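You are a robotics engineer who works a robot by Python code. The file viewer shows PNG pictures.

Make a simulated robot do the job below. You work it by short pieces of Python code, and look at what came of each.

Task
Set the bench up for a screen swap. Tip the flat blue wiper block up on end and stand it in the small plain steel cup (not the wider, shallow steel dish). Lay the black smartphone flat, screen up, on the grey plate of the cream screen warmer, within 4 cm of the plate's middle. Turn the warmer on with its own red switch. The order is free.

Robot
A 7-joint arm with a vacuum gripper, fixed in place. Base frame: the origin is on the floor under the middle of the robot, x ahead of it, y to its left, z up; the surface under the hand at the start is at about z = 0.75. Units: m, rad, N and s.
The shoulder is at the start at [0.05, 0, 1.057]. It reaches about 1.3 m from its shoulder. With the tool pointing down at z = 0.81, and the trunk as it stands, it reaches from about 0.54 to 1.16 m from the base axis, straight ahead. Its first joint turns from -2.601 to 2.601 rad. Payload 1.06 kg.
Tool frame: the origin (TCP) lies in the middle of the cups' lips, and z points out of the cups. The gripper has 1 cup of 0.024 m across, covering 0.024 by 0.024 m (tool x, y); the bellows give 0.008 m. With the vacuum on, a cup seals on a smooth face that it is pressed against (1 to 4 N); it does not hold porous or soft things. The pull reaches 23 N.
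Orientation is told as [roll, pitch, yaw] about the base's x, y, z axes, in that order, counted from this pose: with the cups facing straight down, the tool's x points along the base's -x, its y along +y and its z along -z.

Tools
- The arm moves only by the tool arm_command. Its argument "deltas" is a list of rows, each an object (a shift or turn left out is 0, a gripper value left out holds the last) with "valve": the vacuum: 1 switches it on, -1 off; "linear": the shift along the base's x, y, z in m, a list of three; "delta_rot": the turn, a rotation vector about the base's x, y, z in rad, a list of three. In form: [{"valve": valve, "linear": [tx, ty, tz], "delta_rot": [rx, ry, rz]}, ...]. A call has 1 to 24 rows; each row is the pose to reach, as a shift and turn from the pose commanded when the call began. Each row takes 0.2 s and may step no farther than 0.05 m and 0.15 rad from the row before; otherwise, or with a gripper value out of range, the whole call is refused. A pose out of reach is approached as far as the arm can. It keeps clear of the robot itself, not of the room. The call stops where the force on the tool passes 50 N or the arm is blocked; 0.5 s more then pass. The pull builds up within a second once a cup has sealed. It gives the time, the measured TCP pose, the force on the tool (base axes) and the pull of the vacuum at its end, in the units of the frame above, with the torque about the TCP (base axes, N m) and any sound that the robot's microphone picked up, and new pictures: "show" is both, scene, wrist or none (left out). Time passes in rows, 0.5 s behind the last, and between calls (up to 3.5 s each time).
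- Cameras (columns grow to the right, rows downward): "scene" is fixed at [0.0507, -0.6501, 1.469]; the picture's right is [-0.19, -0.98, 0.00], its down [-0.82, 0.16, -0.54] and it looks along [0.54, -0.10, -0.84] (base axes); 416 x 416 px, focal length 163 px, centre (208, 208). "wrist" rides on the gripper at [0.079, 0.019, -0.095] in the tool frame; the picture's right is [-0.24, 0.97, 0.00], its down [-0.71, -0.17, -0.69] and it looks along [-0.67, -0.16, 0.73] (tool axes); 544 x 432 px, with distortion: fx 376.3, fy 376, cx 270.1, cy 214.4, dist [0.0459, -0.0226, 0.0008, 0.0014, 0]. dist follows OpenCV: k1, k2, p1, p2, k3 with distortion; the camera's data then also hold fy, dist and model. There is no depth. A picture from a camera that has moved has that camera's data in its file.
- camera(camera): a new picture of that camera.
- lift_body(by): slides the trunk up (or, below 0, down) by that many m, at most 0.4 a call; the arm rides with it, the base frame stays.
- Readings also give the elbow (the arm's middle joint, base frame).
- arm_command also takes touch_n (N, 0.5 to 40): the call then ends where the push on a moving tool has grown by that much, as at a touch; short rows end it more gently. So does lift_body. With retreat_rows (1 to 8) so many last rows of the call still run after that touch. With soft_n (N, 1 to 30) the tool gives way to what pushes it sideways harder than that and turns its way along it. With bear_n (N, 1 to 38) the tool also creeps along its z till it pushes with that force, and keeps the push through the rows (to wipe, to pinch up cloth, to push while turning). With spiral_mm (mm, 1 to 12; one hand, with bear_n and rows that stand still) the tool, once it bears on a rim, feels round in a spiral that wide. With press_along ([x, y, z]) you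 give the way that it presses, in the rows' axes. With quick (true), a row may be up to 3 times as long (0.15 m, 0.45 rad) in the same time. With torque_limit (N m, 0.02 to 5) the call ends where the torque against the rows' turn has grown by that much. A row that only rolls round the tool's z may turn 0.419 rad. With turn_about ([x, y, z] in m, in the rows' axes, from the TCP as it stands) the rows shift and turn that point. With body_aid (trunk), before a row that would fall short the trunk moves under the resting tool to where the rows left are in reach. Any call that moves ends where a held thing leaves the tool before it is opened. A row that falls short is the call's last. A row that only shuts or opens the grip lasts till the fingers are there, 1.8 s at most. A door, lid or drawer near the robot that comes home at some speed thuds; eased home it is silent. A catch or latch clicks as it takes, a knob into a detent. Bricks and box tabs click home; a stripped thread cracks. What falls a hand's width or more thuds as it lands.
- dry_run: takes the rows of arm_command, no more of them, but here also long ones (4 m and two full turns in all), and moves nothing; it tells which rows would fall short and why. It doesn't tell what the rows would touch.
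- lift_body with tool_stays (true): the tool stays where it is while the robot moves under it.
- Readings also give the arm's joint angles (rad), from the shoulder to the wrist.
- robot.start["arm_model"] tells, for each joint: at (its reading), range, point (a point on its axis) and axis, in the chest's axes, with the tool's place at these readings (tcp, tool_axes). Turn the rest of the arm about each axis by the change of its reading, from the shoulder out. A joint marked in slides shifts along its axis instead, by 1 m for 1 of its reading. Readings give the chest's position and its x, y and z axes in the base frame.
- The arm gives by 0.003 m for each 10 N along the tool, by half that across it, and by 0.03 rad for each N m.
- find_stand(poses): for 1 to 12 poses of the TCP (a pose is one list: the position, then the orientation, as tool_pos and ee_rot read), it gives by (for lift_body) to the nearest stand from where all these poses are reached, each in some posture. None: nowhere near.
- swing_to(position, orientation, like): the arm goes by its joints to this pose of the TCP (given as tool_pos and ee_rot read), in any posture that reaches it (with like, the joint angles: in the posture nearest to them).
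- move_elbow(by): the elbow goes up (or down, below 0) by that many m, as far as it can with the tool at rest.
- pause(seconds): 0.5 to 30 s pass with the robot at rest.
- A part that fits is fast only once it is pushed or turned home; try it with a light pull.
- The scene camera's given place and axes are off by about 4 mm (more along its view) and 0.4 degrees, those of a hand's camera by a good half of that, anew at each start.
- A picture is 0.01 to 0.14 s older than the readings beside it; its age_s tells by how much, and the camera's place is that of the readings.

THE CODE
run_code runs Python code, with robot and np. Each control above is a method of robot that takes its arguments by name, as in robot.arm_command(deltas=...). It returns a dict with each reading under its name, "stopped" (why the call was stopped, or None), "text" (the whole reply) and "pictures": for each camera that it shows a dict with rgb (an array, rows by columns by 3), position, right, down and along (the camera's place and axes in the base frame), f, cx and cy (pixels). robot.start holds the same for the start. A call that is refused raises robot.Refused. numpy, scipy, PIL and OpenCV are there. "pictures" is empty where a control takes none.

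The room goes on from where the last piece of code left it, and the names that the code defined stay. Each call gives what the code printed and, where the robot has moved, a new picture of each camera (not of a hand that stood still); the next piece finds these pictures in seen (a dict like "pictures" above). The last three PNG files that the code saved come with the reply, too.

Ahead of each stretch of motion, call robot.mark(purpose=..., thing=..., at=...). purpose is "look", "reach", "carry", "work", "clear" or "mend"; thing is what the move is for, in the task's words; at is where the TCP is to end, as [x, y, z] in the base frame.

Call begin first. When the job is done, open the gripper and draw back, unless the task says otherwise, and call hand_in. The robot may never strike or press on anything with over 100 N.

Request:
begin()

```text
The code runs in /workdir/runs/start0.
time: 0.0
tool_pos: [0.6214, -0.4741, 1.0664]
ee_rot: [0.0, 0.0, 0.001]
wrist_force: [0.0, 0.0, -0.4]
ft_torque: [0.02, 0.01, -0.02]
pull: 0.1
joint angles: [0.691, 1.836, 0.11, 0.18, 0.0, -1.836, -0.691]
elbow: [0.5459, -0.4134, 1.2318]
trunk travel left (down, up): [-0.552, 0.158]
chest position: [-0.0002, -0.0004, 1.0557]
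chest axes: [[1.0, -0.0004, 0.0], [0.0004, 1.0, 0.0], [0.0, 0.0, 1.0]]
at 0 s; pictures: scene, wrist
```

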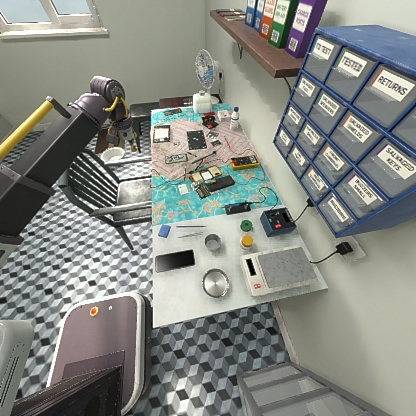

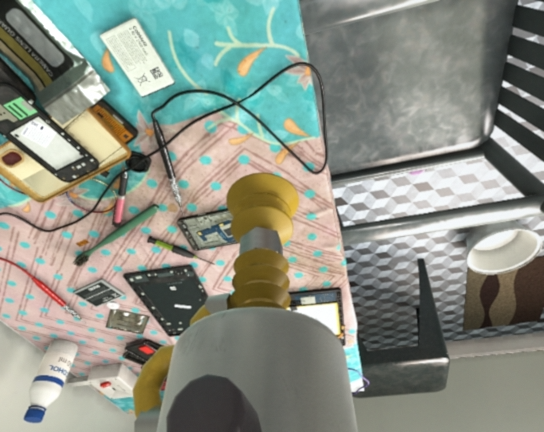

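```python
from PIL import Image
import cv2
st=robot.start
print(st.keys())
for k,v in st.items():
    if k not in('pictures','text'): print(k,v)
for k,p in st['pictures'].items():
    print(k,{a:b for a,b in p.items() if a!='rgb'})
im=Image.fromarray(st['pictures']['scene']['rgb'])
im.crop((140,190,340,340)).resize((1200,900),Image.LANCZOS).save('a.png')
im.resize((1248,1248),Image.LANCZOS).save('b.png')
```

```text
dict_keys(['stopped', 'text', 'time', 'tool_pos', 'ee_rot', 'wrist_force', 'ft_torque', 'pull', 'joint angles', 'elbow', 'trunk travel left (down, up)', 'chest position', 'chest axes', 'pictures', 'arm_model'])
stopped None
time 0.0
tool_pos [0.6214, -0.4741, 1.0664]
ee_rot [0.0, 0.0, 0.001]
wrist_force [0.0, 0.0, -0.4]
ft_torque [0.02, 0.01, -0.02]
pull 0.1
joint angles [0.691, 1.836, 0.11, 0.18, 0.0, -1.836, -0.691]
elbow [0.5459, -0.4134, 1.2318]
trunk travel left (down, up) [-0.552, 0.158]
chest position [-0.0002, -0.0004, 1.0557]
chest axes [[1.0, -0.0004, 0.0], [0.0004, 1.0, 0.0], [0.0, 0.0, 1.0]]
arm_model {'at': [0.69167, 1.83644, 0.11013, 0.18047, 0.0, -1.83644, -0.69132], 'range': [[-2.56563, 2.56563], [0.66323, 2.40855], [0.0, 0.31416], [0.0, 0.31416], [-2.86234, 2.86234], [-2.00713, 2.00713], [-3.00197, 3.00197]], 'point': [[0.05, 0.0, -0.1299], [0.05, 0.0, 0.0001], [0.3994, -0.2893, 0.1235], [0.5484, -0.4127, 0.1761], [0.5484, -0.4127, 0.1761], [0.6227, -0.4742, 0.2024], [0.6227, -0.4742, 0.1374]], 'axis': [[0.0, 0.0, -1.0], [-0.6378, -0.7702, 0.0], [0.7432, -0.6154, 0.2625], [0.7432, -0.6154, 0.2625], [0.7432, -0.6154, 0.2625], [-0.6378, -0.7702, 0.0], [0.0, -0.0001, -1.0]], 'slides': [False, False, True, True, False, False, False], 'tcp': [0.6227, -0.4743, 0.0094], 'tool_axes': [[-1.0, 0.0004, 0.0], [0.0004, 1.0, -0.0001], [0.0, -0.0001, -1.0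]]}
scene {'position': array([ 0.0507, -0.6501,  1.469 ]), 'right': array([-0.1872, -0.9823,  0.    ]), 'down': array([-0.8238,  0.157 , -0.5447]), 'along': array([ 0.5351, -0.102 , -0.8386]), 'f': 163.2, 'cx': 208.0, 'cy': 208.0, 'age_s': 0.036}
wrist {'position': array([ 0.5431, -0.4549,  1.1618]), 'right': array([ 2.377e-01,  9.714e-01, -9.000e-04]), 'down': array([ 0.7072, -0.1724,  0.6857]), 'along': array([ 0.6658, -0.1636, -0.728 ]), 'f': 376.3, 'cx': 270.1, 'cy': 214.4, 'fy': 376.0, 'dist': array([ 0.0459, -0.0226,  0.0008,  0.0014,  0.    ]), 'model': 'radial', 'age_s': 0.046}
at 0 s; pictures: a.png, b.png
```

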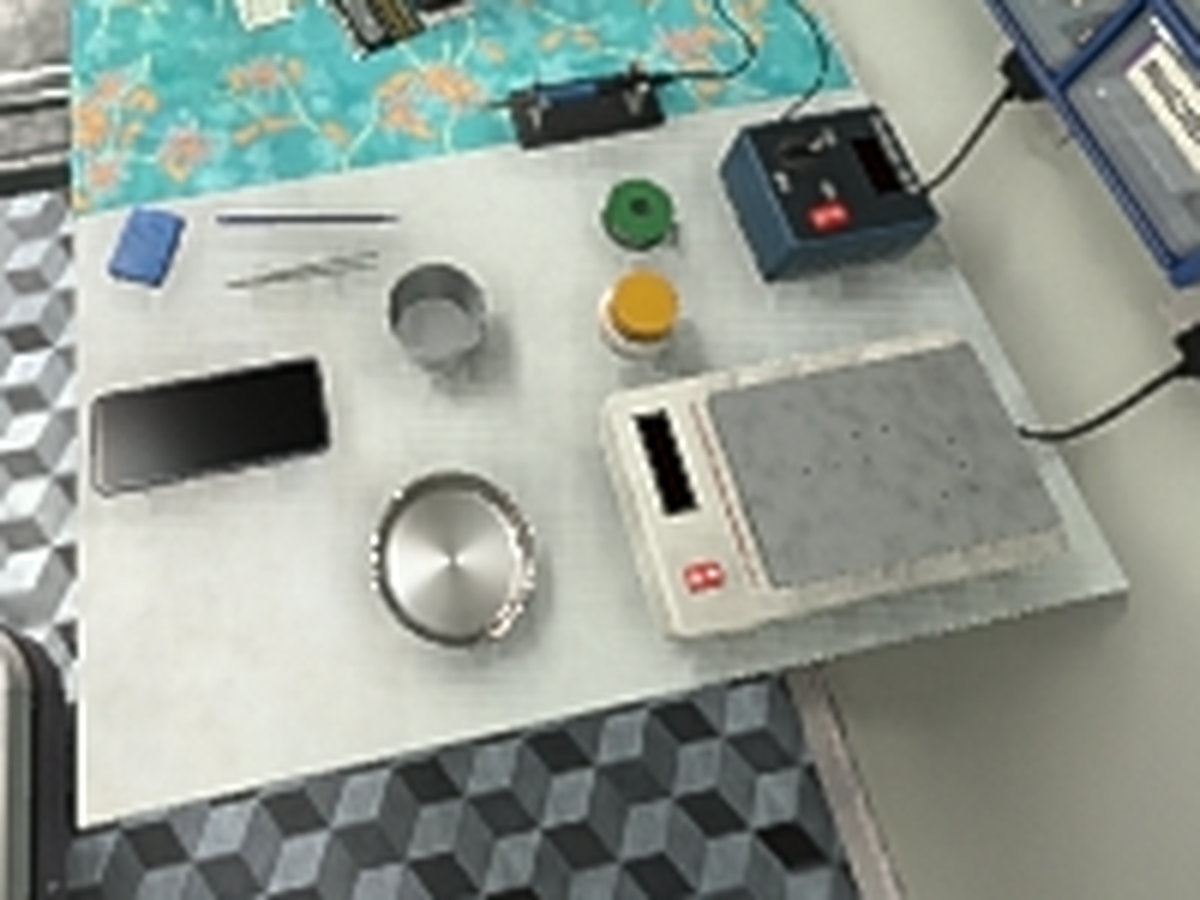

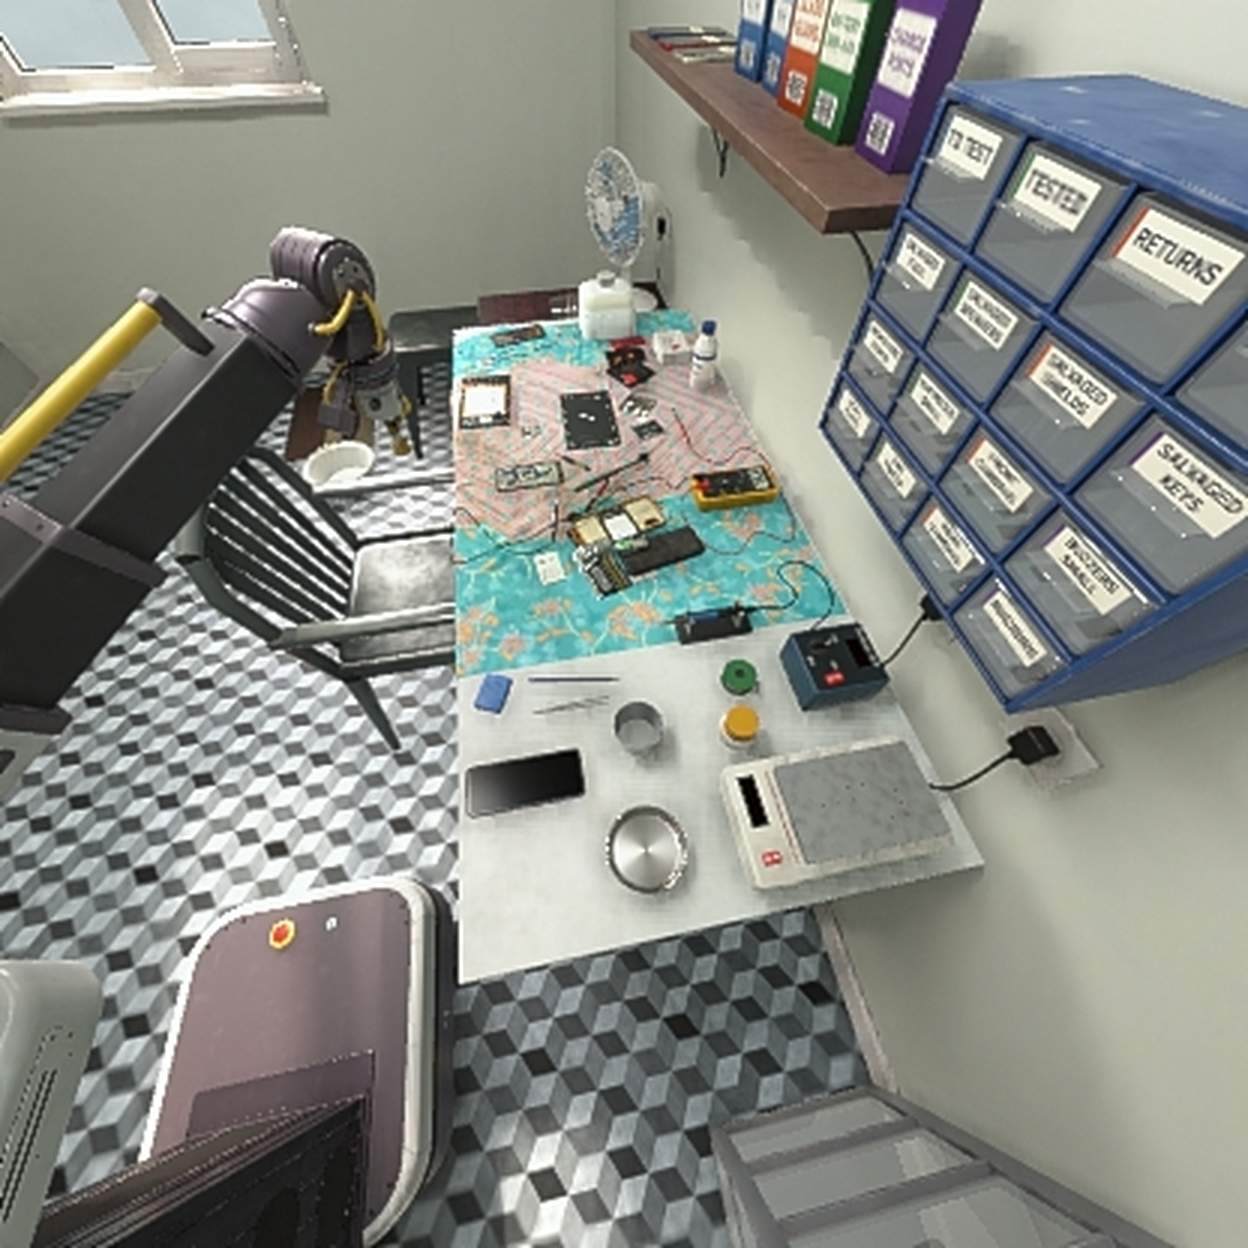

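```python
np.set_printoptions(precision=4,suppress=True)
def ray(p,u,v):
    if 'dist' in p:
        K=np.array([[p['f'],0,p['cx']],[0,p['fy'],p['cy']],[0,0,1]])
        x,y=cv2.undistortPoints(np.array([[[u,v]]],float),K,np.array(p['dist']))[0,0]
    else:
        x,y=(u-p['cx'])/p['f'],(v-p['cy'])/p['f']
    d=x*np.array(p['right'])+y*np.array(p['down'])+np.array(p['along'])
    return np.array(p['position']),d/np.linalg.norm(d)
def onz(p,u,v,z):
    o,d=ray(p,u,v); return o+d*(z-o[2])/d[2]
def proj(p,P):
    P=np.atleast_2d(P)-np.array(p['position'])
    c=np.stack([P@p['right'],P@p['down'],P@p['along']],1)
    if 'dist' in p:
        K=np.array([[p['f'],0,p['cx']],[0,p['fy'],p['cy']],[0,0,1]])
        return cv2.projectPoints(c,np.zeros(3),np.zeros(3),K,np.array(p['dist']))[0][:,0]
    return np.stack([p['cx']+p['f']*c[:,0]/c[:,2],p['cy']+p['f']*c[:,1]/c[:,2]],1)
S=st['pictures']['scene']
def c6(x,y): return 140+x/6-.5,190+y/6-.5
for n,x,y,z in [('blk',138,208,.76),('blk',185,216,.76),('blk',160,285,.76),('blk',108,275,.76),('ph',92,400,.758),('ph',318,356,.758),('ph',332,448,.758),('ph',98,497,.758),
 ('cup rim',437,312,.80),('cup rimL',388,312,.80),('cup rimR',487,312,.80),('cup bot',437,330,.75),('dish',455,558,.76),('plate',708,392,.80),('plate',965,340,.80),('plate',1060,525,.80),('plate',775,590,.80),('sw',703,577,.80),
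 ('tbl',80,828,.75),('tbl',1128,588,.75),('tbl',75,215,.75),('jar',643,303,.79)]:
    print(n,onz(S,*c6(x,y),z))
ims=[robot.camera(camera='scene')['pictures']['scene']['rgb'].astype(float) for i in range(8)]
avg=np.mean(ims,0)
Image.fromarray(avg.astype(np.uint8)).crop((150,215,240,280)).resize((1260,910),Image.BICUBIC).save('a.png')
Image.fromarray(avg.astype(np.uint8)).crop((235,240,325,305)).resize((1260,910),Image.BICUBIC).save('b.png')
```

```text
blk [ 0.4524 -0.5012  0.76  ]
blk [ 0.438  -0.5382  0.76  ]
blk [ 0.3817 -0.5154  0.76  ]
blk [ 0.3977 -0.4761  0.76  ]
ph [ 0.3018 -0.462   0.758 ]
ph [ 0.3036 -0.6278  0.758 ]
ph [ 0.2355 -0.6284  0.758 ]
ph [ 0.2331 -0.4652  0.758 ]
cup rim [ 0.3048 -0.7176  0.8   ]
cup rimL [ 0.3114 -0.683   0.8   ]
cup rimR [ 0.2981 -0.7529  0.8   ]
cup bot [ 0.3096 -0.7197  0.75  ]
dish [ 0.1489 -0.6987  0.76  ]
plate [ 0.2134 -0.8887  0.8   ]
plate [ 0.2145 -1.0802  0.8   ]
plate [ 0.09   -1.0799  0.8   ]
plate [ 0.0886 -0.8864  0.8   ]
sw [ 0.1039 -0.8452  0.8   ]
tbl [ 0.0479 -0.4496  0.75  ]
tbl [ 0.0486 -1.1352  0.75  ]
tbl [ 0.4612 -0.4482  0.75  ]
jar [ 0.2871 -0.8684  0.79  ]
at 0 s; pictures: a.png, b.png
```

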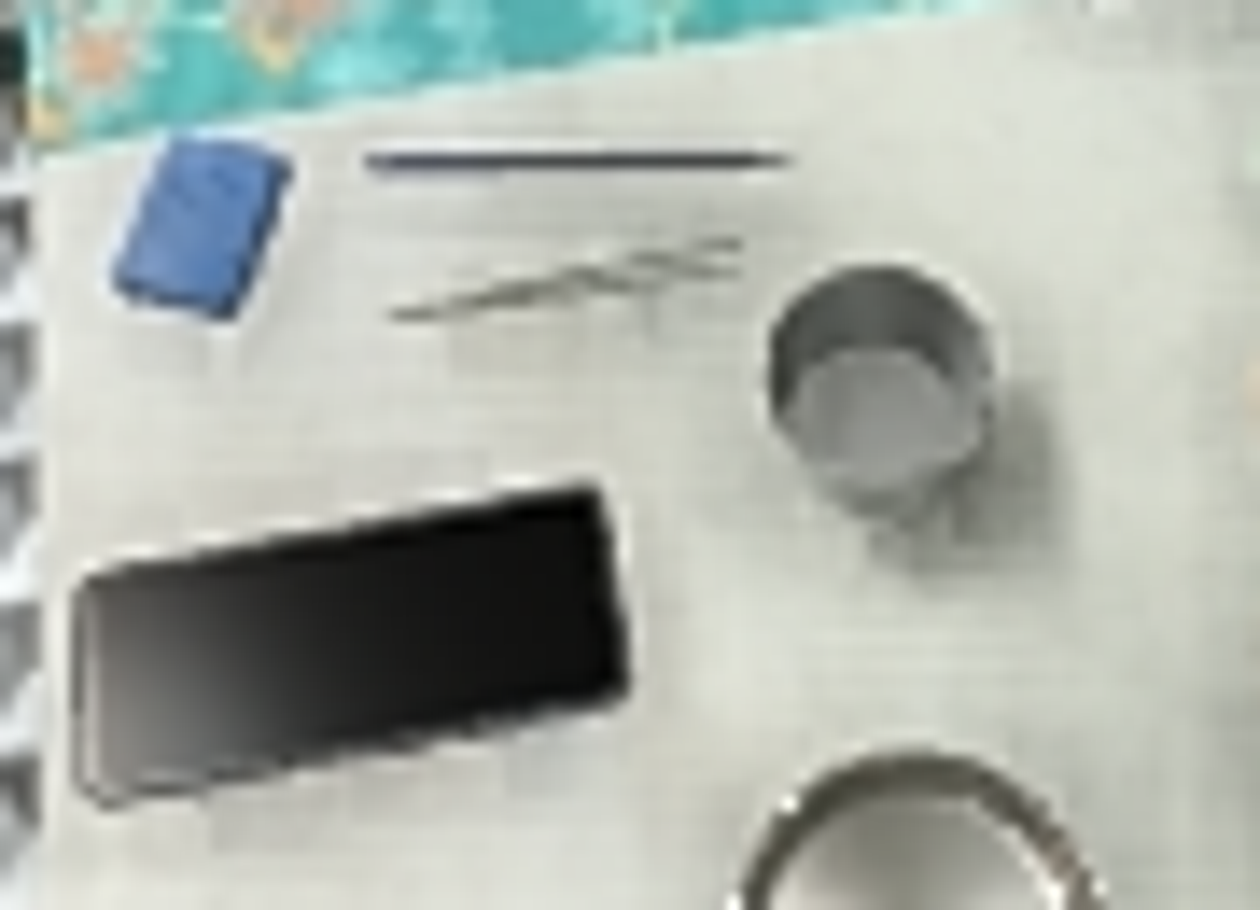

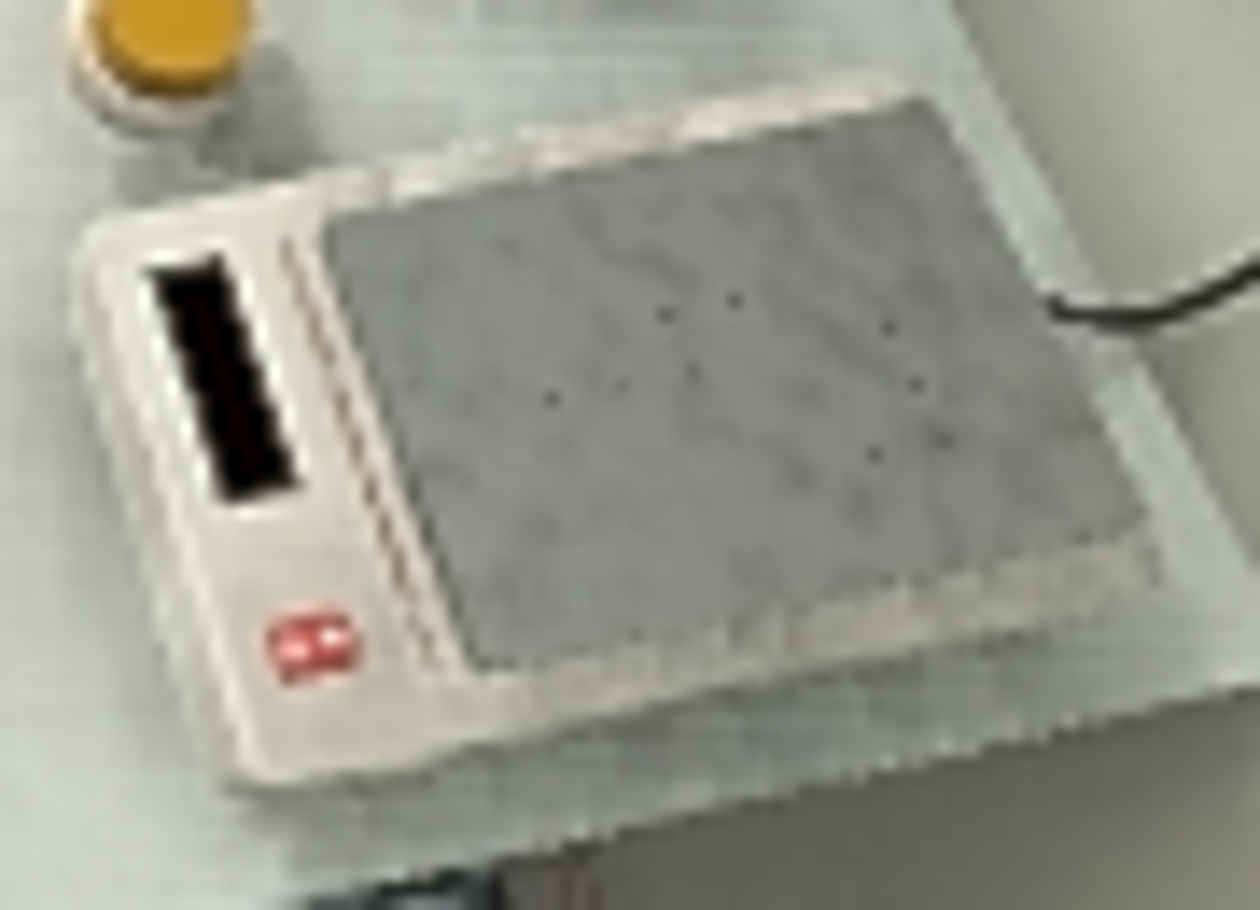

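```python
A=Image.fromarray(avg.astype(np.uint8))
from PIL import ImageDraw
def crop(p,box,s,name,pts=None,rgb=None,lines=None):
    im=Image.fromarray((p['rgb'] if rgb is None else rgb).astype(np.uint8)).crop(box).resize(((box[2]-box[0])*s,(box[3]-box[1])*s),Image.BICUBIC)
    d=ImageDraw.Draw(im)
    f=lambda q:((q[0]+.5-box[0])*s,(q[1]+.5-box[1])*s)
    if pts is not None:
        for q in proj(p,np.array(pts,float)):
            x,y=f(q); d.ellipse((x-2,y-2,x+2,y+2),fill=(255,0,0))
    if lines is not None:
        for L in lines:
            d.line([f(q) for q in proj(p,np.array(L,float))],fill=(255,0,0),width=1)
    im.save(name)
crop(S,(60,65,160,165),10,'a.png',[[0.6214,-0.4741,1.0664+h] for h in (0,.05,.1,.128,.193)]+[[0.5431,-0.4549,1.1618],[0.5459,-0.4134,1.2318]],avg)
crop(S,(256,120,416,400),4,'b.png',None,avg)
for z in (1.05,1.1,1.15):
    print(z,onz(S,335,237,z),onz(S,274,142.5,z),onz(S,405,226,z))
print('wall floor',onz(S,272,304,0),onz(S,292,360,0))
for z in (.65,.75,.85,.95): print('chair',onz(S,93,212,z),onz(S,62,183,z))
```

```text
1.05 [ 0.1596 -1.0257  1.05  ] [ 0.5846 -1.0301  1.05  ] [ 0.1525 -1.2424  1.05  ]
1.1 [ 0.1466 -0.9809  1.1   ] [ 0.5209 -0.9847  1.1   ] [ 0.1403 -1.1717  1.1   ]
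1.15 [ 0.1336 -0.9361  1.15  ] [ 0.4572 -0.9394  1.15  ] [ 0.1282 -1.1011  1.15  ]
wall floor [ 0.0217 -1.1506  0.    ] [-0.3079 -1.1537  0.    ]
chair [ 0.6725 -0.079   0.65  ] [0.9495 0.1663 0.65  ]
chair [ 0.5966 -0.1488  0.75  ] [0.8398 0.0666 0.75  ]
chair [ 0.5207 -0.2185  0.85  ] [ 0.73   -0.0331  0.85  ]
chair [ 0.4447 -0.2882  0.95  ] [ 0.6203 -0.1328  0.95  ]
at 0 s; pictures: a.png, b.png
```

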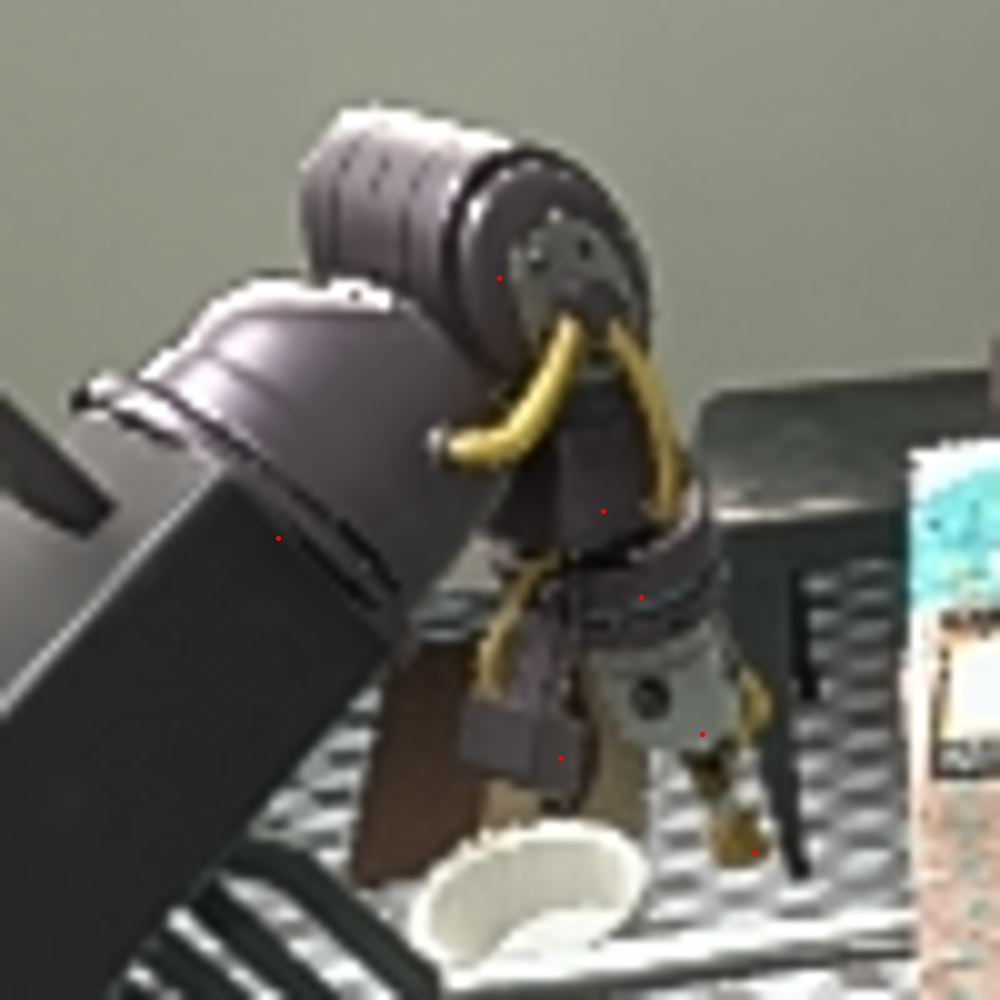

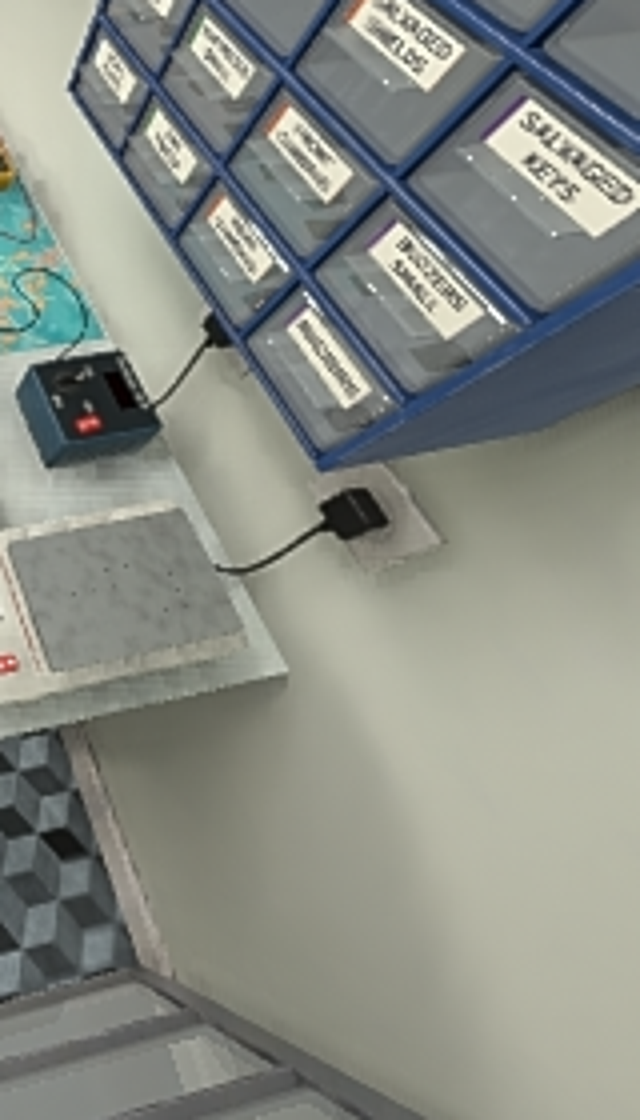

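```python
from scipy.spatial.transform import Rotation as Rot, Slerp
from scipy.interpolate import CubicSpline, PchipInterpolator
from scipy.optimize import least_squares
R0=np.diag([-1.,1,-1])
M=st['arm_model']
def fk(q,chest=1.0557):
    T=np.eye(4); pts=[];axs=[]
    for i in range(7):
        a=np.array(M['axis'][i]);a=a/np.linalg.norm(a);p=np.array(M['point'][i]);d=q[i]-M['at'][i]
        pts.append(T[:3,:3]@p+T[:3,3]+[0,0,chest]);axs.append(T[:3,:3]@a)
        E=np.eye(4)
        if M['slides'][i]: E[:3,3]=a*d
        else:
            E[:3,:3]=Rot.from_rotvec(a*d).as_matrix();E[:3,3]=p-E[:3,:3]@p
        T=T@E
    return T[:3,:3]@M['tcp']+T[:3,3]+[0,0,chest],Rot.from_matrix(T[:3,:3]),pts,axs
def ik(P,R,q0,chest=1.0557):
    f=lambda q:np.r_[fk(q,chest)[0]-P,0.3*(fk(q,chest)[1]*R.inv()).as_rotvec(),1e-3*(q-q0)]
    return least_squares(f,np.array(q0,float)).x
last=st
def cur(): return np.array(last['tool_pos']),Rot.from_euler('xyz',last['ee_rot'])
def yaw(d): return Rot.from_euler('z',d,degrees=True)
def rows_for(Ps,Rs,valve=None,base=None):
    p0,r0=base or cur(); out=[]
    for P,R in zip(Ps,Rs):
        r={'linear':[float(v) for v in P-p0],'delta_rot':[float(v) for v in (R*r0.inv()).as_rotvec()]}
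        if valve is not None: r['valve']=valve
        out.append(r)
    return out
def ease(n):
    t=np.linspace(0,1,2001); a=min(.5,2.5/n)
    v=np.clip(np.minimum(t,1-t)/a,0,1); s=np.cumsum(v); s/=s[-1]
    return np.interp(np.arange(1,n+1)/n,t,s)
def bez(C,t):
    C=[np.array(c,float) for c in C]
    while len(C)>1: C=[a*(1-t)+b*t for a,b in zip(C,C[1:])]
    return C[0]
def path(ctrl,R=None,v=0.04,w=0.125):
    p0,r0=cur(); R=r0 if R is None else R
    D=np.array([bez([p0]+list(ctrl),t) for t in np.linspace(0,1,300)])
    L=np.r_[0,np.cumsum(np.linalg.norm(np.diff(D,axis=0),axis=1))]+np.arange(300)*1e-9
    rv=(R*r0.inv()).as_rotvec()
    for n in range(2,60):
        s=ease(n); m=np.diff(np.r_[0,s]).max()
        if m*L[-1]<=v and m*np.linalg.norm(rv)<=w: break
    Ps=[np.array([np.interp(x*L[-1],L,D[:,k]) for k in range(3)]) for x in s]
    return Ps,[Rot.from_rotvec(rv*x)*r0 for x in s]
log=[]
def run(rows,**k):
    global last
    last=robot.arm_command(deltas=rows,**k); log.append(last)
    print(last['text']); return last
Ps,Rs=path([[0.32,-0.54,0.98],[0.268,-0.546,0.87]],yaw(-110))
rw=rows_for(Ps,Rs,-1); print(len(rw))
print(robot.dry_run(deltas=rw)['text'])
print(ik(Ps[-1],Rs[-1],np.array(st['joint angles'])))
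```

```text
18
every row is in reach
[ 1.1909  1.583   0.019   0.089   0.     -1.5832  0.7293]
at 0 s; pictures: scene, wrist
```

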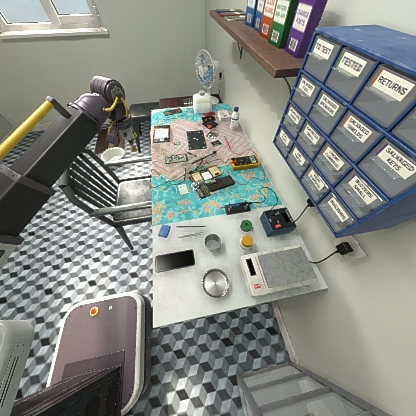

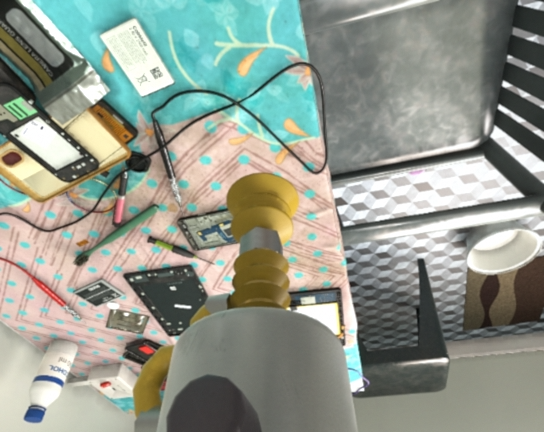

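```python
robot.mark(purpose='reach',thing='black smartphone',at=[0.268,-0.546,0.758])
Ps,Rs=path([[0.30,-0.54,0.98],[0.268,-0.546,0.85]],yaw(-110))
r=run(rows_for(Ps,Rs,-1),show='both')
W1=robot.camera(camera='wrist')['pictures']['wrist']
crop(W1,(0,0,544,432),2,'a.png',[[0.268,-0.546,0.758],[0.3036,-0.6278,.758],[0.2355,-0.6284,.758],[0.305,-0.718,.8]])
```

```text
time: 4.1
tool_pos: [0.2685, -0.5462, 0.8496]
ee_rot: [0.005, 0.0, -1.919]
wrist_force: [-0.6, 0.5, 0.2]
ft_torque: [0.04, -0.01, 0.0]
pull: 0.0
joint angles: [1.192, 1.548, 0.023, 0.086, 0.003, -1.546, 0.728]
elbow: [0.2293, -0.454, 1.0471]
joints allow a turn about the tool's z of: [2.269, -3.665]
trunk travel left (down, up): [-0.552, 0.158]
chest position: [-0.0002, -0.0004, 1.0557]
chest axes: [[1.0, 0.0, 0.0], [0.0, 1.0, 0.0], [0.0, 0.0, 1.0]]
at 4 s; pictures: scene, wrist, a.png
```

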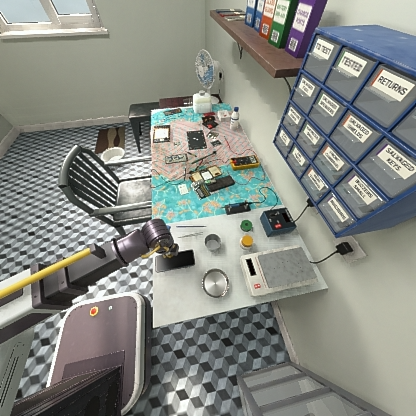

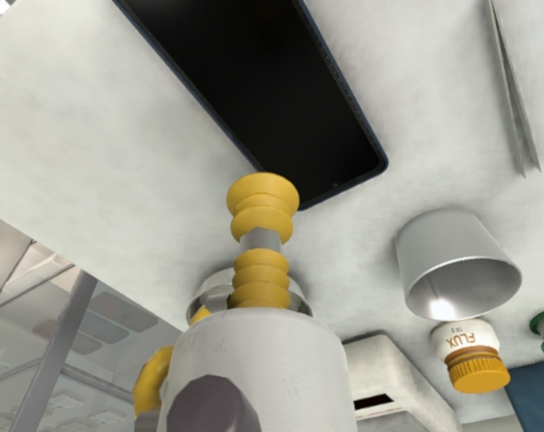

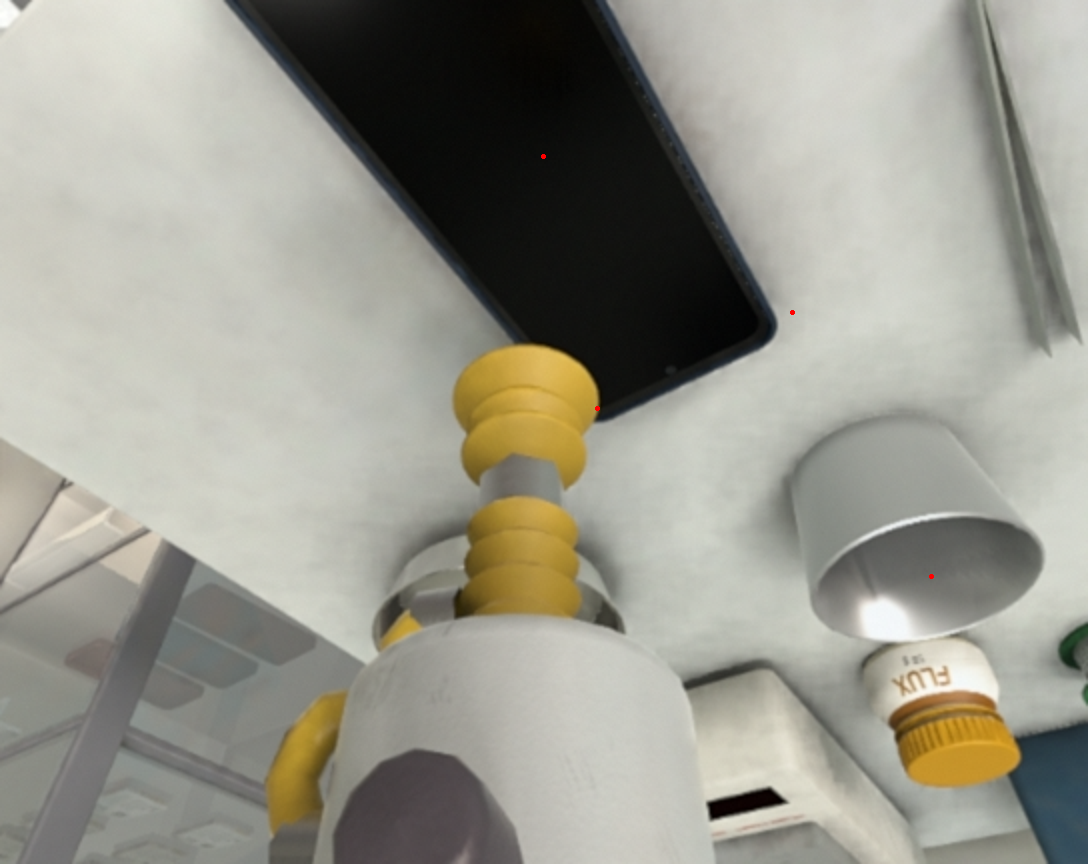

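```python
h=lambda x,y:(x/2-.5,y/2-.5)
for z in (.754,.758,.762):
    print(z,[onz(W1,*h(*q),z)[:2] for q in [(232,0),(522,343),(603,0),(770,310),(762,348),(610,419)]])
rim=[(811,597),(822,568),(860,537),(900,521),(945,514),(1000,520),(1035,538),(1044,560),(1030,590),(990,620),(940,636),(890,641),(845,636),(818,618)]
bot=[(795,470),(815,443),(850,423),(890,416),(925,418),(945,428)]
def circ(P):
    P=np.array(P)[:,:2]; r=least_squares(lambda c:np.linalg.norm(P-c[:2],axis=1)-c[2],[*P.mean(0),.03]); return r.x,np.abs(r.fun).max()
c14=lambda x,y:(150+x/14-.5,215+y/14-.5)
srim=[(768,370),(800,295),(880,263),(960,295),(995,375),(975,440),(790,440)]
for z in (.79,.795,.80,.805,.81):
    print(z,circ([onz(W1,*h(*q),z) for q in rim]),circ([onz(S,*c14(*q),z) for q in srim]))
for z in (.745,.75,.755): print(z,circ([onz(W1,*h(*q),z) for q in bot]))
print([onz(W1,*h(*q),.75) for q in [(0,438),(365,663),(0,35),(35,0)]])
# gripper profile
P,R=cur(); ax=R.apply([0,0,1])
for q in [(454,400),(599,400),(461,455),(586,455),(481,490),(561,490),(468,525),(577,525),(461,600),(580,600),(348,690),(686,685),(315,860),(712,860)]:
    o,d=ray(W1,*h(*q)); n=np.cross(d,ax);n/=np.linalg.norm(n)
    t=np.linalg.lstsq(np.c_[d,-ax],P-o,rcond=None)[0]; print(q,'h',round(t[1],4),'r',round((o-P)@n,4))
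S1=r['pictures']['scene']
crop(S1,(90,200,200,290),10,'a.png',[P+[0,0,.193],P])
```

```text
0.754 [array([ 0.2277, -0.4783]), array([ 0.2279, -0.5942]), array([ 0.2981, -0.5248]), array([ 0.2981, -0.6262]), array([ 0.2905, -0.6385]), array([ 0.2348, -0.6383])]
0.758 [array([ 0.2294, -0.4783]), array([ 0.2297, -0.5918]), array([ 0.2984, -0.5238]), array([ 0.2984, -0.6231]), array([ 0.2909, -0.6352]), array([ 0.2364, -0.6349])]
0.762 [array([ 0.2311, -0.4783]), array([ 0.2314, -0.5894]), array([ 0.2986, -0.5228]), array([ 0.2986, -0.62  ]), array([ 0.2914, -0.6318]), array([ 0.238 , -0.6316])]
0.79 (array([ 0.3009, -0.7373,  0.0381]), np.float64(0.0012211537111026585)) (array([ 0.311 , -0.7196,  0.036 ]), np.float64(0.0005184083082053342))
0.795 (array([ 0.3012, -0.7291,  0.0369]), np.float64(0.001182436089974058)) (array([ 0.3091, -0.7191,  0.0358]), np.float64(0.00051459086868888))
0.8 (array([ 0.3016, -0.7208,  0.0357]), np.float64(0.0011437184688580099)) (array([ 0.3072, -0.7186,  0.0355]), np.float64(0.0005107734293042232))
0.805 (array([ 0.3019, -0.7126,  0.0345]), np.float64(0.0011050008478298776)) (array([ 0.3052, -0.7181,  0.0352]), np.float64(0.0005069559897940557))
0.81 (array([ 0.3023, -0.7043,  0.0333]), np.float64(0.0010662832268135206)) (array([ 0.3033, -0.7176,  0.035 ]), np.float64(0.0005031385502212715))
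0.745 (array([ 0.3015, -0.7264,  0.0302]), np.float64(0.000577220755063175))
0.75 (array([ 0.3018, -0.7203,  0.0294]), np.float64(0.0005629824529899165))
0.755 (array([ 0.302 , -0.7141,  0.0287]), np.float64(0.0005487441508898669))
[array([ 0.0472, -0.5281,  0.75  ]), array([ 0.0473, -0.7172,  0.75  ]), array([ 0.1742, -0.4533,  0.75  ]), array([ 0.188 , -0.4536,  0.75  ])]
(454, 400) h 0.0073 r 0.0158
(599, 400) h 0.0052 r -0.0079
(461, 455) h 0.0189 r 0.0137
(586, 455) h 0.0173 r -0.0052
(481, 490) h 0.0251 r 0.0103
(561, 490) h 0.0241 r -0.0013
(468, 525) h 0.0319 r 0.0117
(577, 525) h 0.0308 r -0.0034
(461, 600) h 0.0439 r 0.0117
(580, 600) h 0.0431 r -0.0033
(348, 690) h 0.0582 r 0.023
(686, 685) h 0.056 r -0.0148
(315, 860) h 0.0744 r 0.0229
(712, 860) h 0.0734 r -0.0147
at 4 s; pictures: a.png
```

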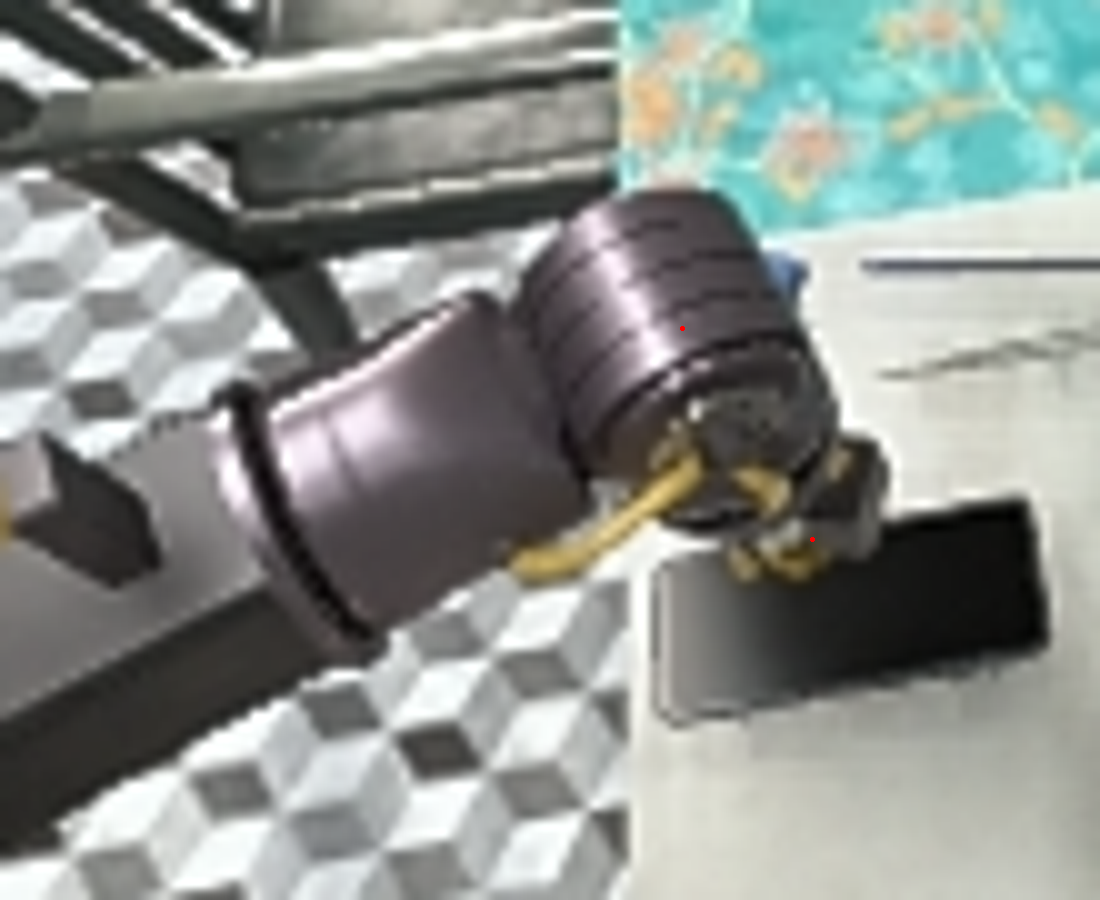

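```python
Ps,Rs=path([[0.269,-0.548,0.773]],yaw(-110),v=0.03)
r=run(rows_for(Ps,Rs,-1),show='wrist'); W2=r['pictures']['wrist']
def touch(dz,n,f,valve,**k):
    return run([{'linear':[0,0,-dz*(i+1)/n],'valve':valve} for i in range(n)],touch_n=f,**k)
r=touch(0.028,7,2.5,1,show='wrist')
```

```text
time: 5.3
tool_pos: [0.2676, -0.5478, 0.7731]
ee_rot: [-0.004, -0.001, -1.919]
wrist_force: [0.3, 0.7, 0.6]
ft_torque: [0.0, 0.02, -0.01]
pull: 0.0
joint angles: [1.19, 1.419, 0.028, 0.089, -0.005, -1.421, 0.73]
elbow: [0.2322, -0.4589, 0.9806]
joints allow a turn about the tool's z of: [2.269, -3.665]
trunk travel left (down, up): [-0.552, 0.158]
chest position: [-0.0002, -0.0005, 1.0557]
chest axes: [[1.0, 0.0, 0.0], [0.0, 1.0, 0.0001], [0.0, -0.0001, 1.0]]
time: 6.7
tool_pos: [0.2691, -0.548, 0.7617]
ee_rot: [-0.002, -0.001, -1.919]
wrist_force: [-0.3, 0.4, 0.8]
ft_torque: [-0.02, 0.0, -0.02]
pull: 22.7
joint angles: [1.189, 1.4, 0.03, 0.091, -0.003, -1.401, 0.73]
elbow: [0.2354, -0.4569, 0.973]
joints allow a turn about the tool's z of: [2.269, -3.665]
trunk travel left (down, up): [-0.552, 0.158]
chest position: [-0.0002, -0.0004, 1.0556]
chest axes: [[1.0, 0.0, 0.0], [0.0, 1.0, 0.0], [0.0, 0.0, 1.0]]
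stopped in row 5: the force on the tool changed by as much as was asked; the commanded pose now lies on the row's line, as far along as the tool got
at 7 s; pictures: scene, wrist
```

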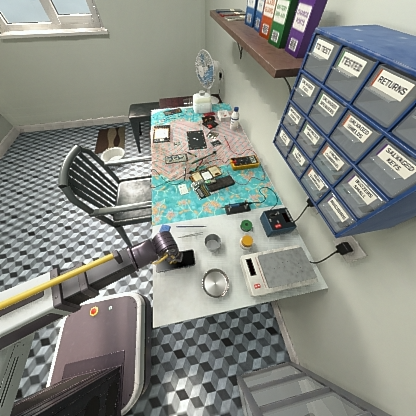

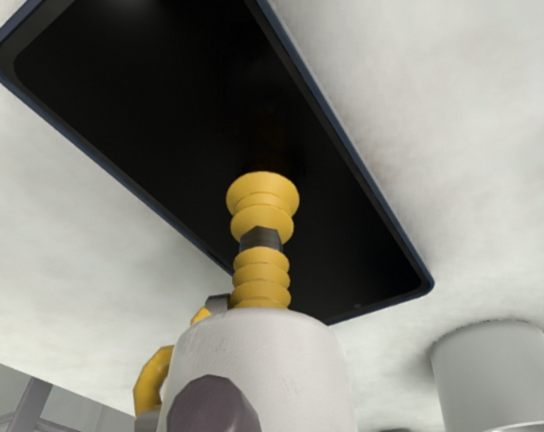

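```python
W3=robot.camera(camera='wrist')['pictures']['wrist']
crop(W3,(200,150,330,330),6,'a.png',[cur()[0]+.012*np.array([np.cos(a),np.sin(a),0]) for a in np.linspace(0,6.28,30)])
def fix(p,a=0.004,b=-0.0025):
    q=dict(p); q['position']=np.array(p['position'])+a*np.array(p['right'])+b*np.array(p['down']); return q
crop(fix(W3),(200,150,330,330),6,'b.png',[cur()[0]+.012*np.array([np.cos(a),np.sin(a),0]) for a in np.linspace(0,6.28,30)])
def tri(*obs):
    A=np.zeros((3,3));b=np.zeros(3);rs=[ray(*o) for o in obs]
    for o,d in rs:
        N=np.eye(3)-np.outer(d,d);A+=N;b+=N@o
    X=np.linalg.solve(A,b); return X,[round(float(np.linalg.norm(np.cross(X-o,d))),4) for o,d in rs]
d14=lambda x,y:(235+x/14-.5,240+y/14-.5)
print(tri((fix(W1),*h(770,787)),(S,*d14(148,265))),tri((fix(W1),*h(790,803)),(S,*d14(222,253))),tri((fix(W1),*h(805,823)),(S,*d14(322,222))))
for z in(.79,.80,.81): print(np.mean([onz(S,*d14(*q),z) for q in [(322,222),(925,98),(1150,525),(475,675)]],0))
print([onz(fix(W3),*q,.7617) for q in [(0,80),(230,272),(265,0),(434,281),(425,295),(330,324),(0,44),(45,0)]])
```

```text
(array([ 0.2072, -0.8322,  0.8051]), [0.0005, 0.0005]) (array([ 0.2072, -0.8548,  0.8046]), [0.0002, 0.0002]) (array([ 0.2069, -0.8845,  0.8054]), [0.0032, 0.0032])
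[ 0.1522 -0.9889  0.79  ]
[ 0.1507 -0.984   0.8   ]
[ 0.1493 -0.979   0.81  ]
[array([ 0.2384, -0.4772,  0.7617]), array([ 0.2389, -0.5717,  0.7617]), array([ 0.3049, -0.499 ,  0.7617]), array([ 0.3048, -0.6215,  0.7617]), array([ 0.2987, -0.6292,  0.7617]), array([ 0.2543, -0.6284,  0.7617]), array([ 0.2469, -0.4723,  0.7617]), array([ 0.2642, -0.4724,  0.7617])]
at 7 s; pictures: a.png, b.png
```

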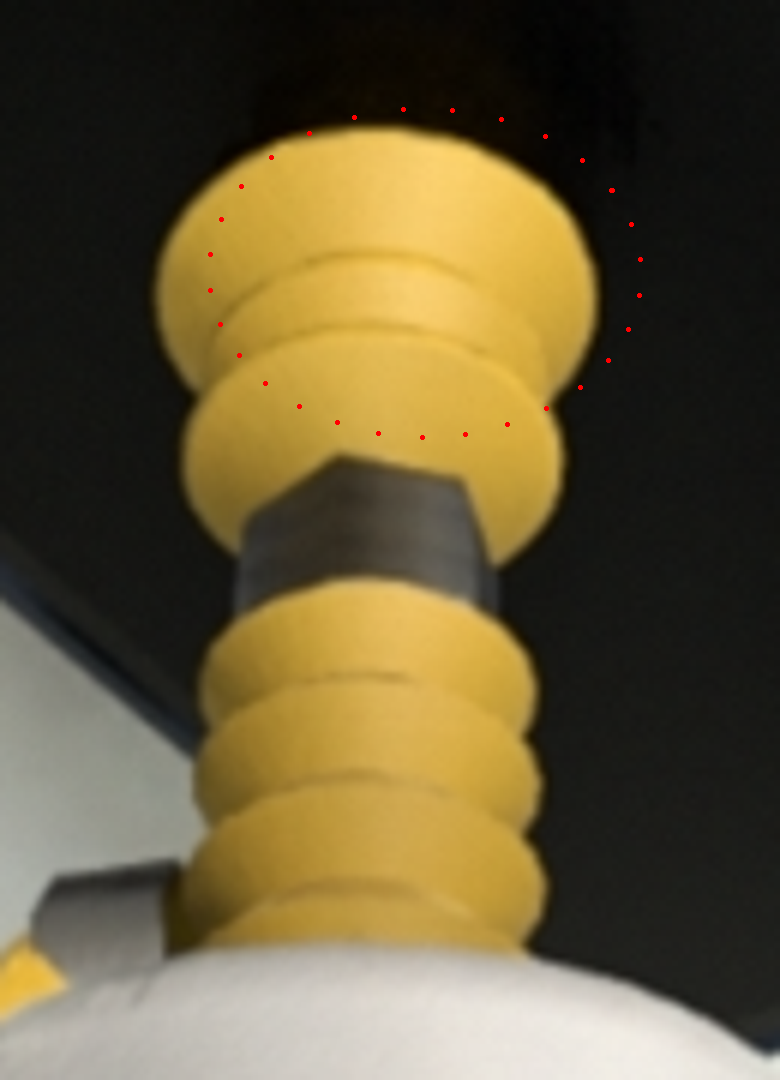

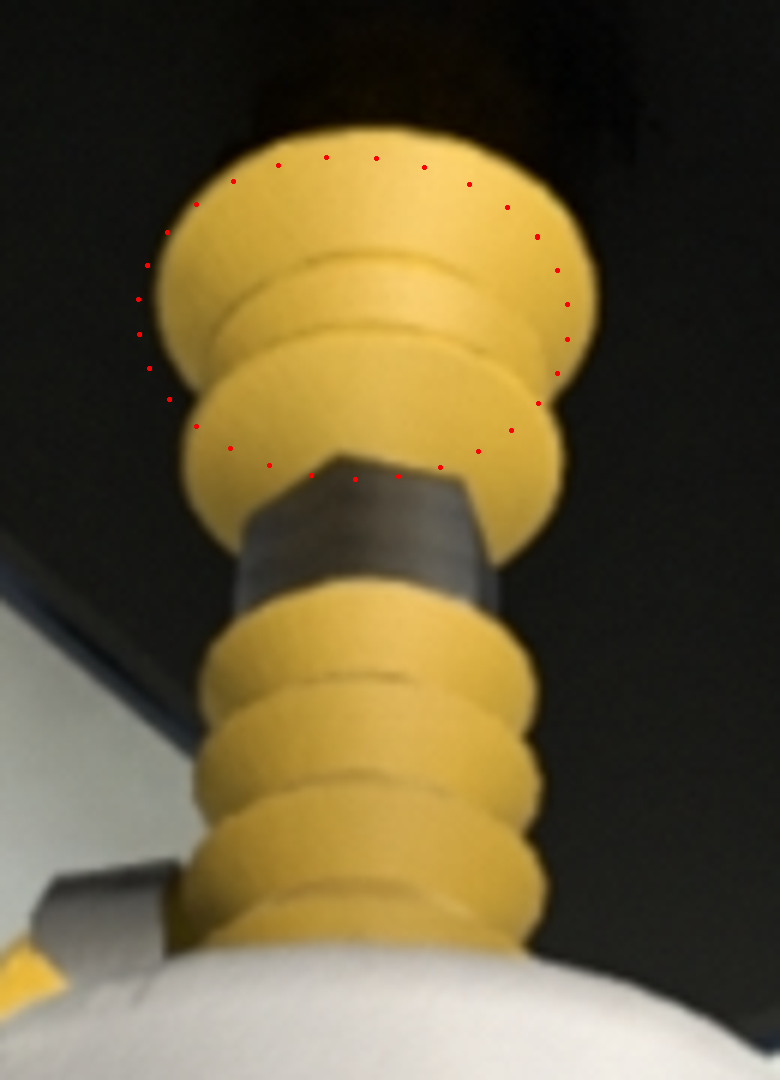

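```python
def fix(p,a=0.0027,b=-0.001):
    q=dict(p); q['position']=np.array(p['position'])+a*np.array(p['right'])+b*np.array(p['down']); return q
Ps,Rs=path([[0.269,-0.548,0.89],[0.25,-0.55,0.87],[0.155,-0.85,0.875],[0.148,-0.966,0.840]],yaw(-110),v=0.035)
print(np.array(Ps))
assert all(p[2]>0.825 for p in Ps if p[1]<-0.575)
robot.mark(purpose='carry',thing='black smartphone',at=[0.148,-0.970,0.82])
r=run(rows_for(Ps,Rs,1),show='both'); W4=r['pictures']['wrist']
crop(r['pictures']['scene'],(220,190,360,310),8,'a.png')
```

```text
[[ 0.2691 -0.548   0.7684]
 [ 0.2687 -0.5483  0.7882]
 [ 0.2661 -0.5515  0.8193]
 [ 0.258  -0.5668  0.8467]
 [ 0.2463 -0.5943  0.8602]
 [ 0.2348 -0.6248  0.8657]
 [ 0.2239 -0.6559  0.8678]
 [ 0.2136 -0.6873  0.8684]
 [ 0.2038 -0.7188  0.8679]
 [ 0.1944 -0.7505  0.8667]
 [ 0.1855 -0.7822  0.8649]
 [ 0.1771 -0.8141  0.8627]
 [ 0.1692 -0.846   0.8598]
 [ 0.1619 -0.8781  0.8563]
 [ 0.1555 -0.9102  0.8519]
 [ 0.1506 -0.9406  0.8464]
 [ 0.1485 -0.9597  0.8418]
 [ 0.148  -0.966   0.84  ]]
time: 10.7
tool_pos: [0.1481, -0.9676, 0.839]
ee_rot: [-0.004, -0.001, -1.919]
wrist_force: [-0.1, -0.1, -2.0]
ft_torque: [0.03, 0.02, 0.0]
pull: 22.9
joint angles: [1.47, 1.545, 0.22, 0.272, -0.005, -1.546, 0.45]
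elbow: [0.1385, -0.8638, 1.0329]
joints allow a turn about the tool's z of: [2.443, -3.316]
trunk travel left (down, up): [-0.552, 0.158]
chest position: [-0.0002, -0.0006, 1.0557]
chest axes: [[1.0, 0.0, 0.0], [0.0, 1.0, 0.0002], [0.0, -0.0002, 1.0]]
at 11 s; pictures: scene, wrist, a.png
```

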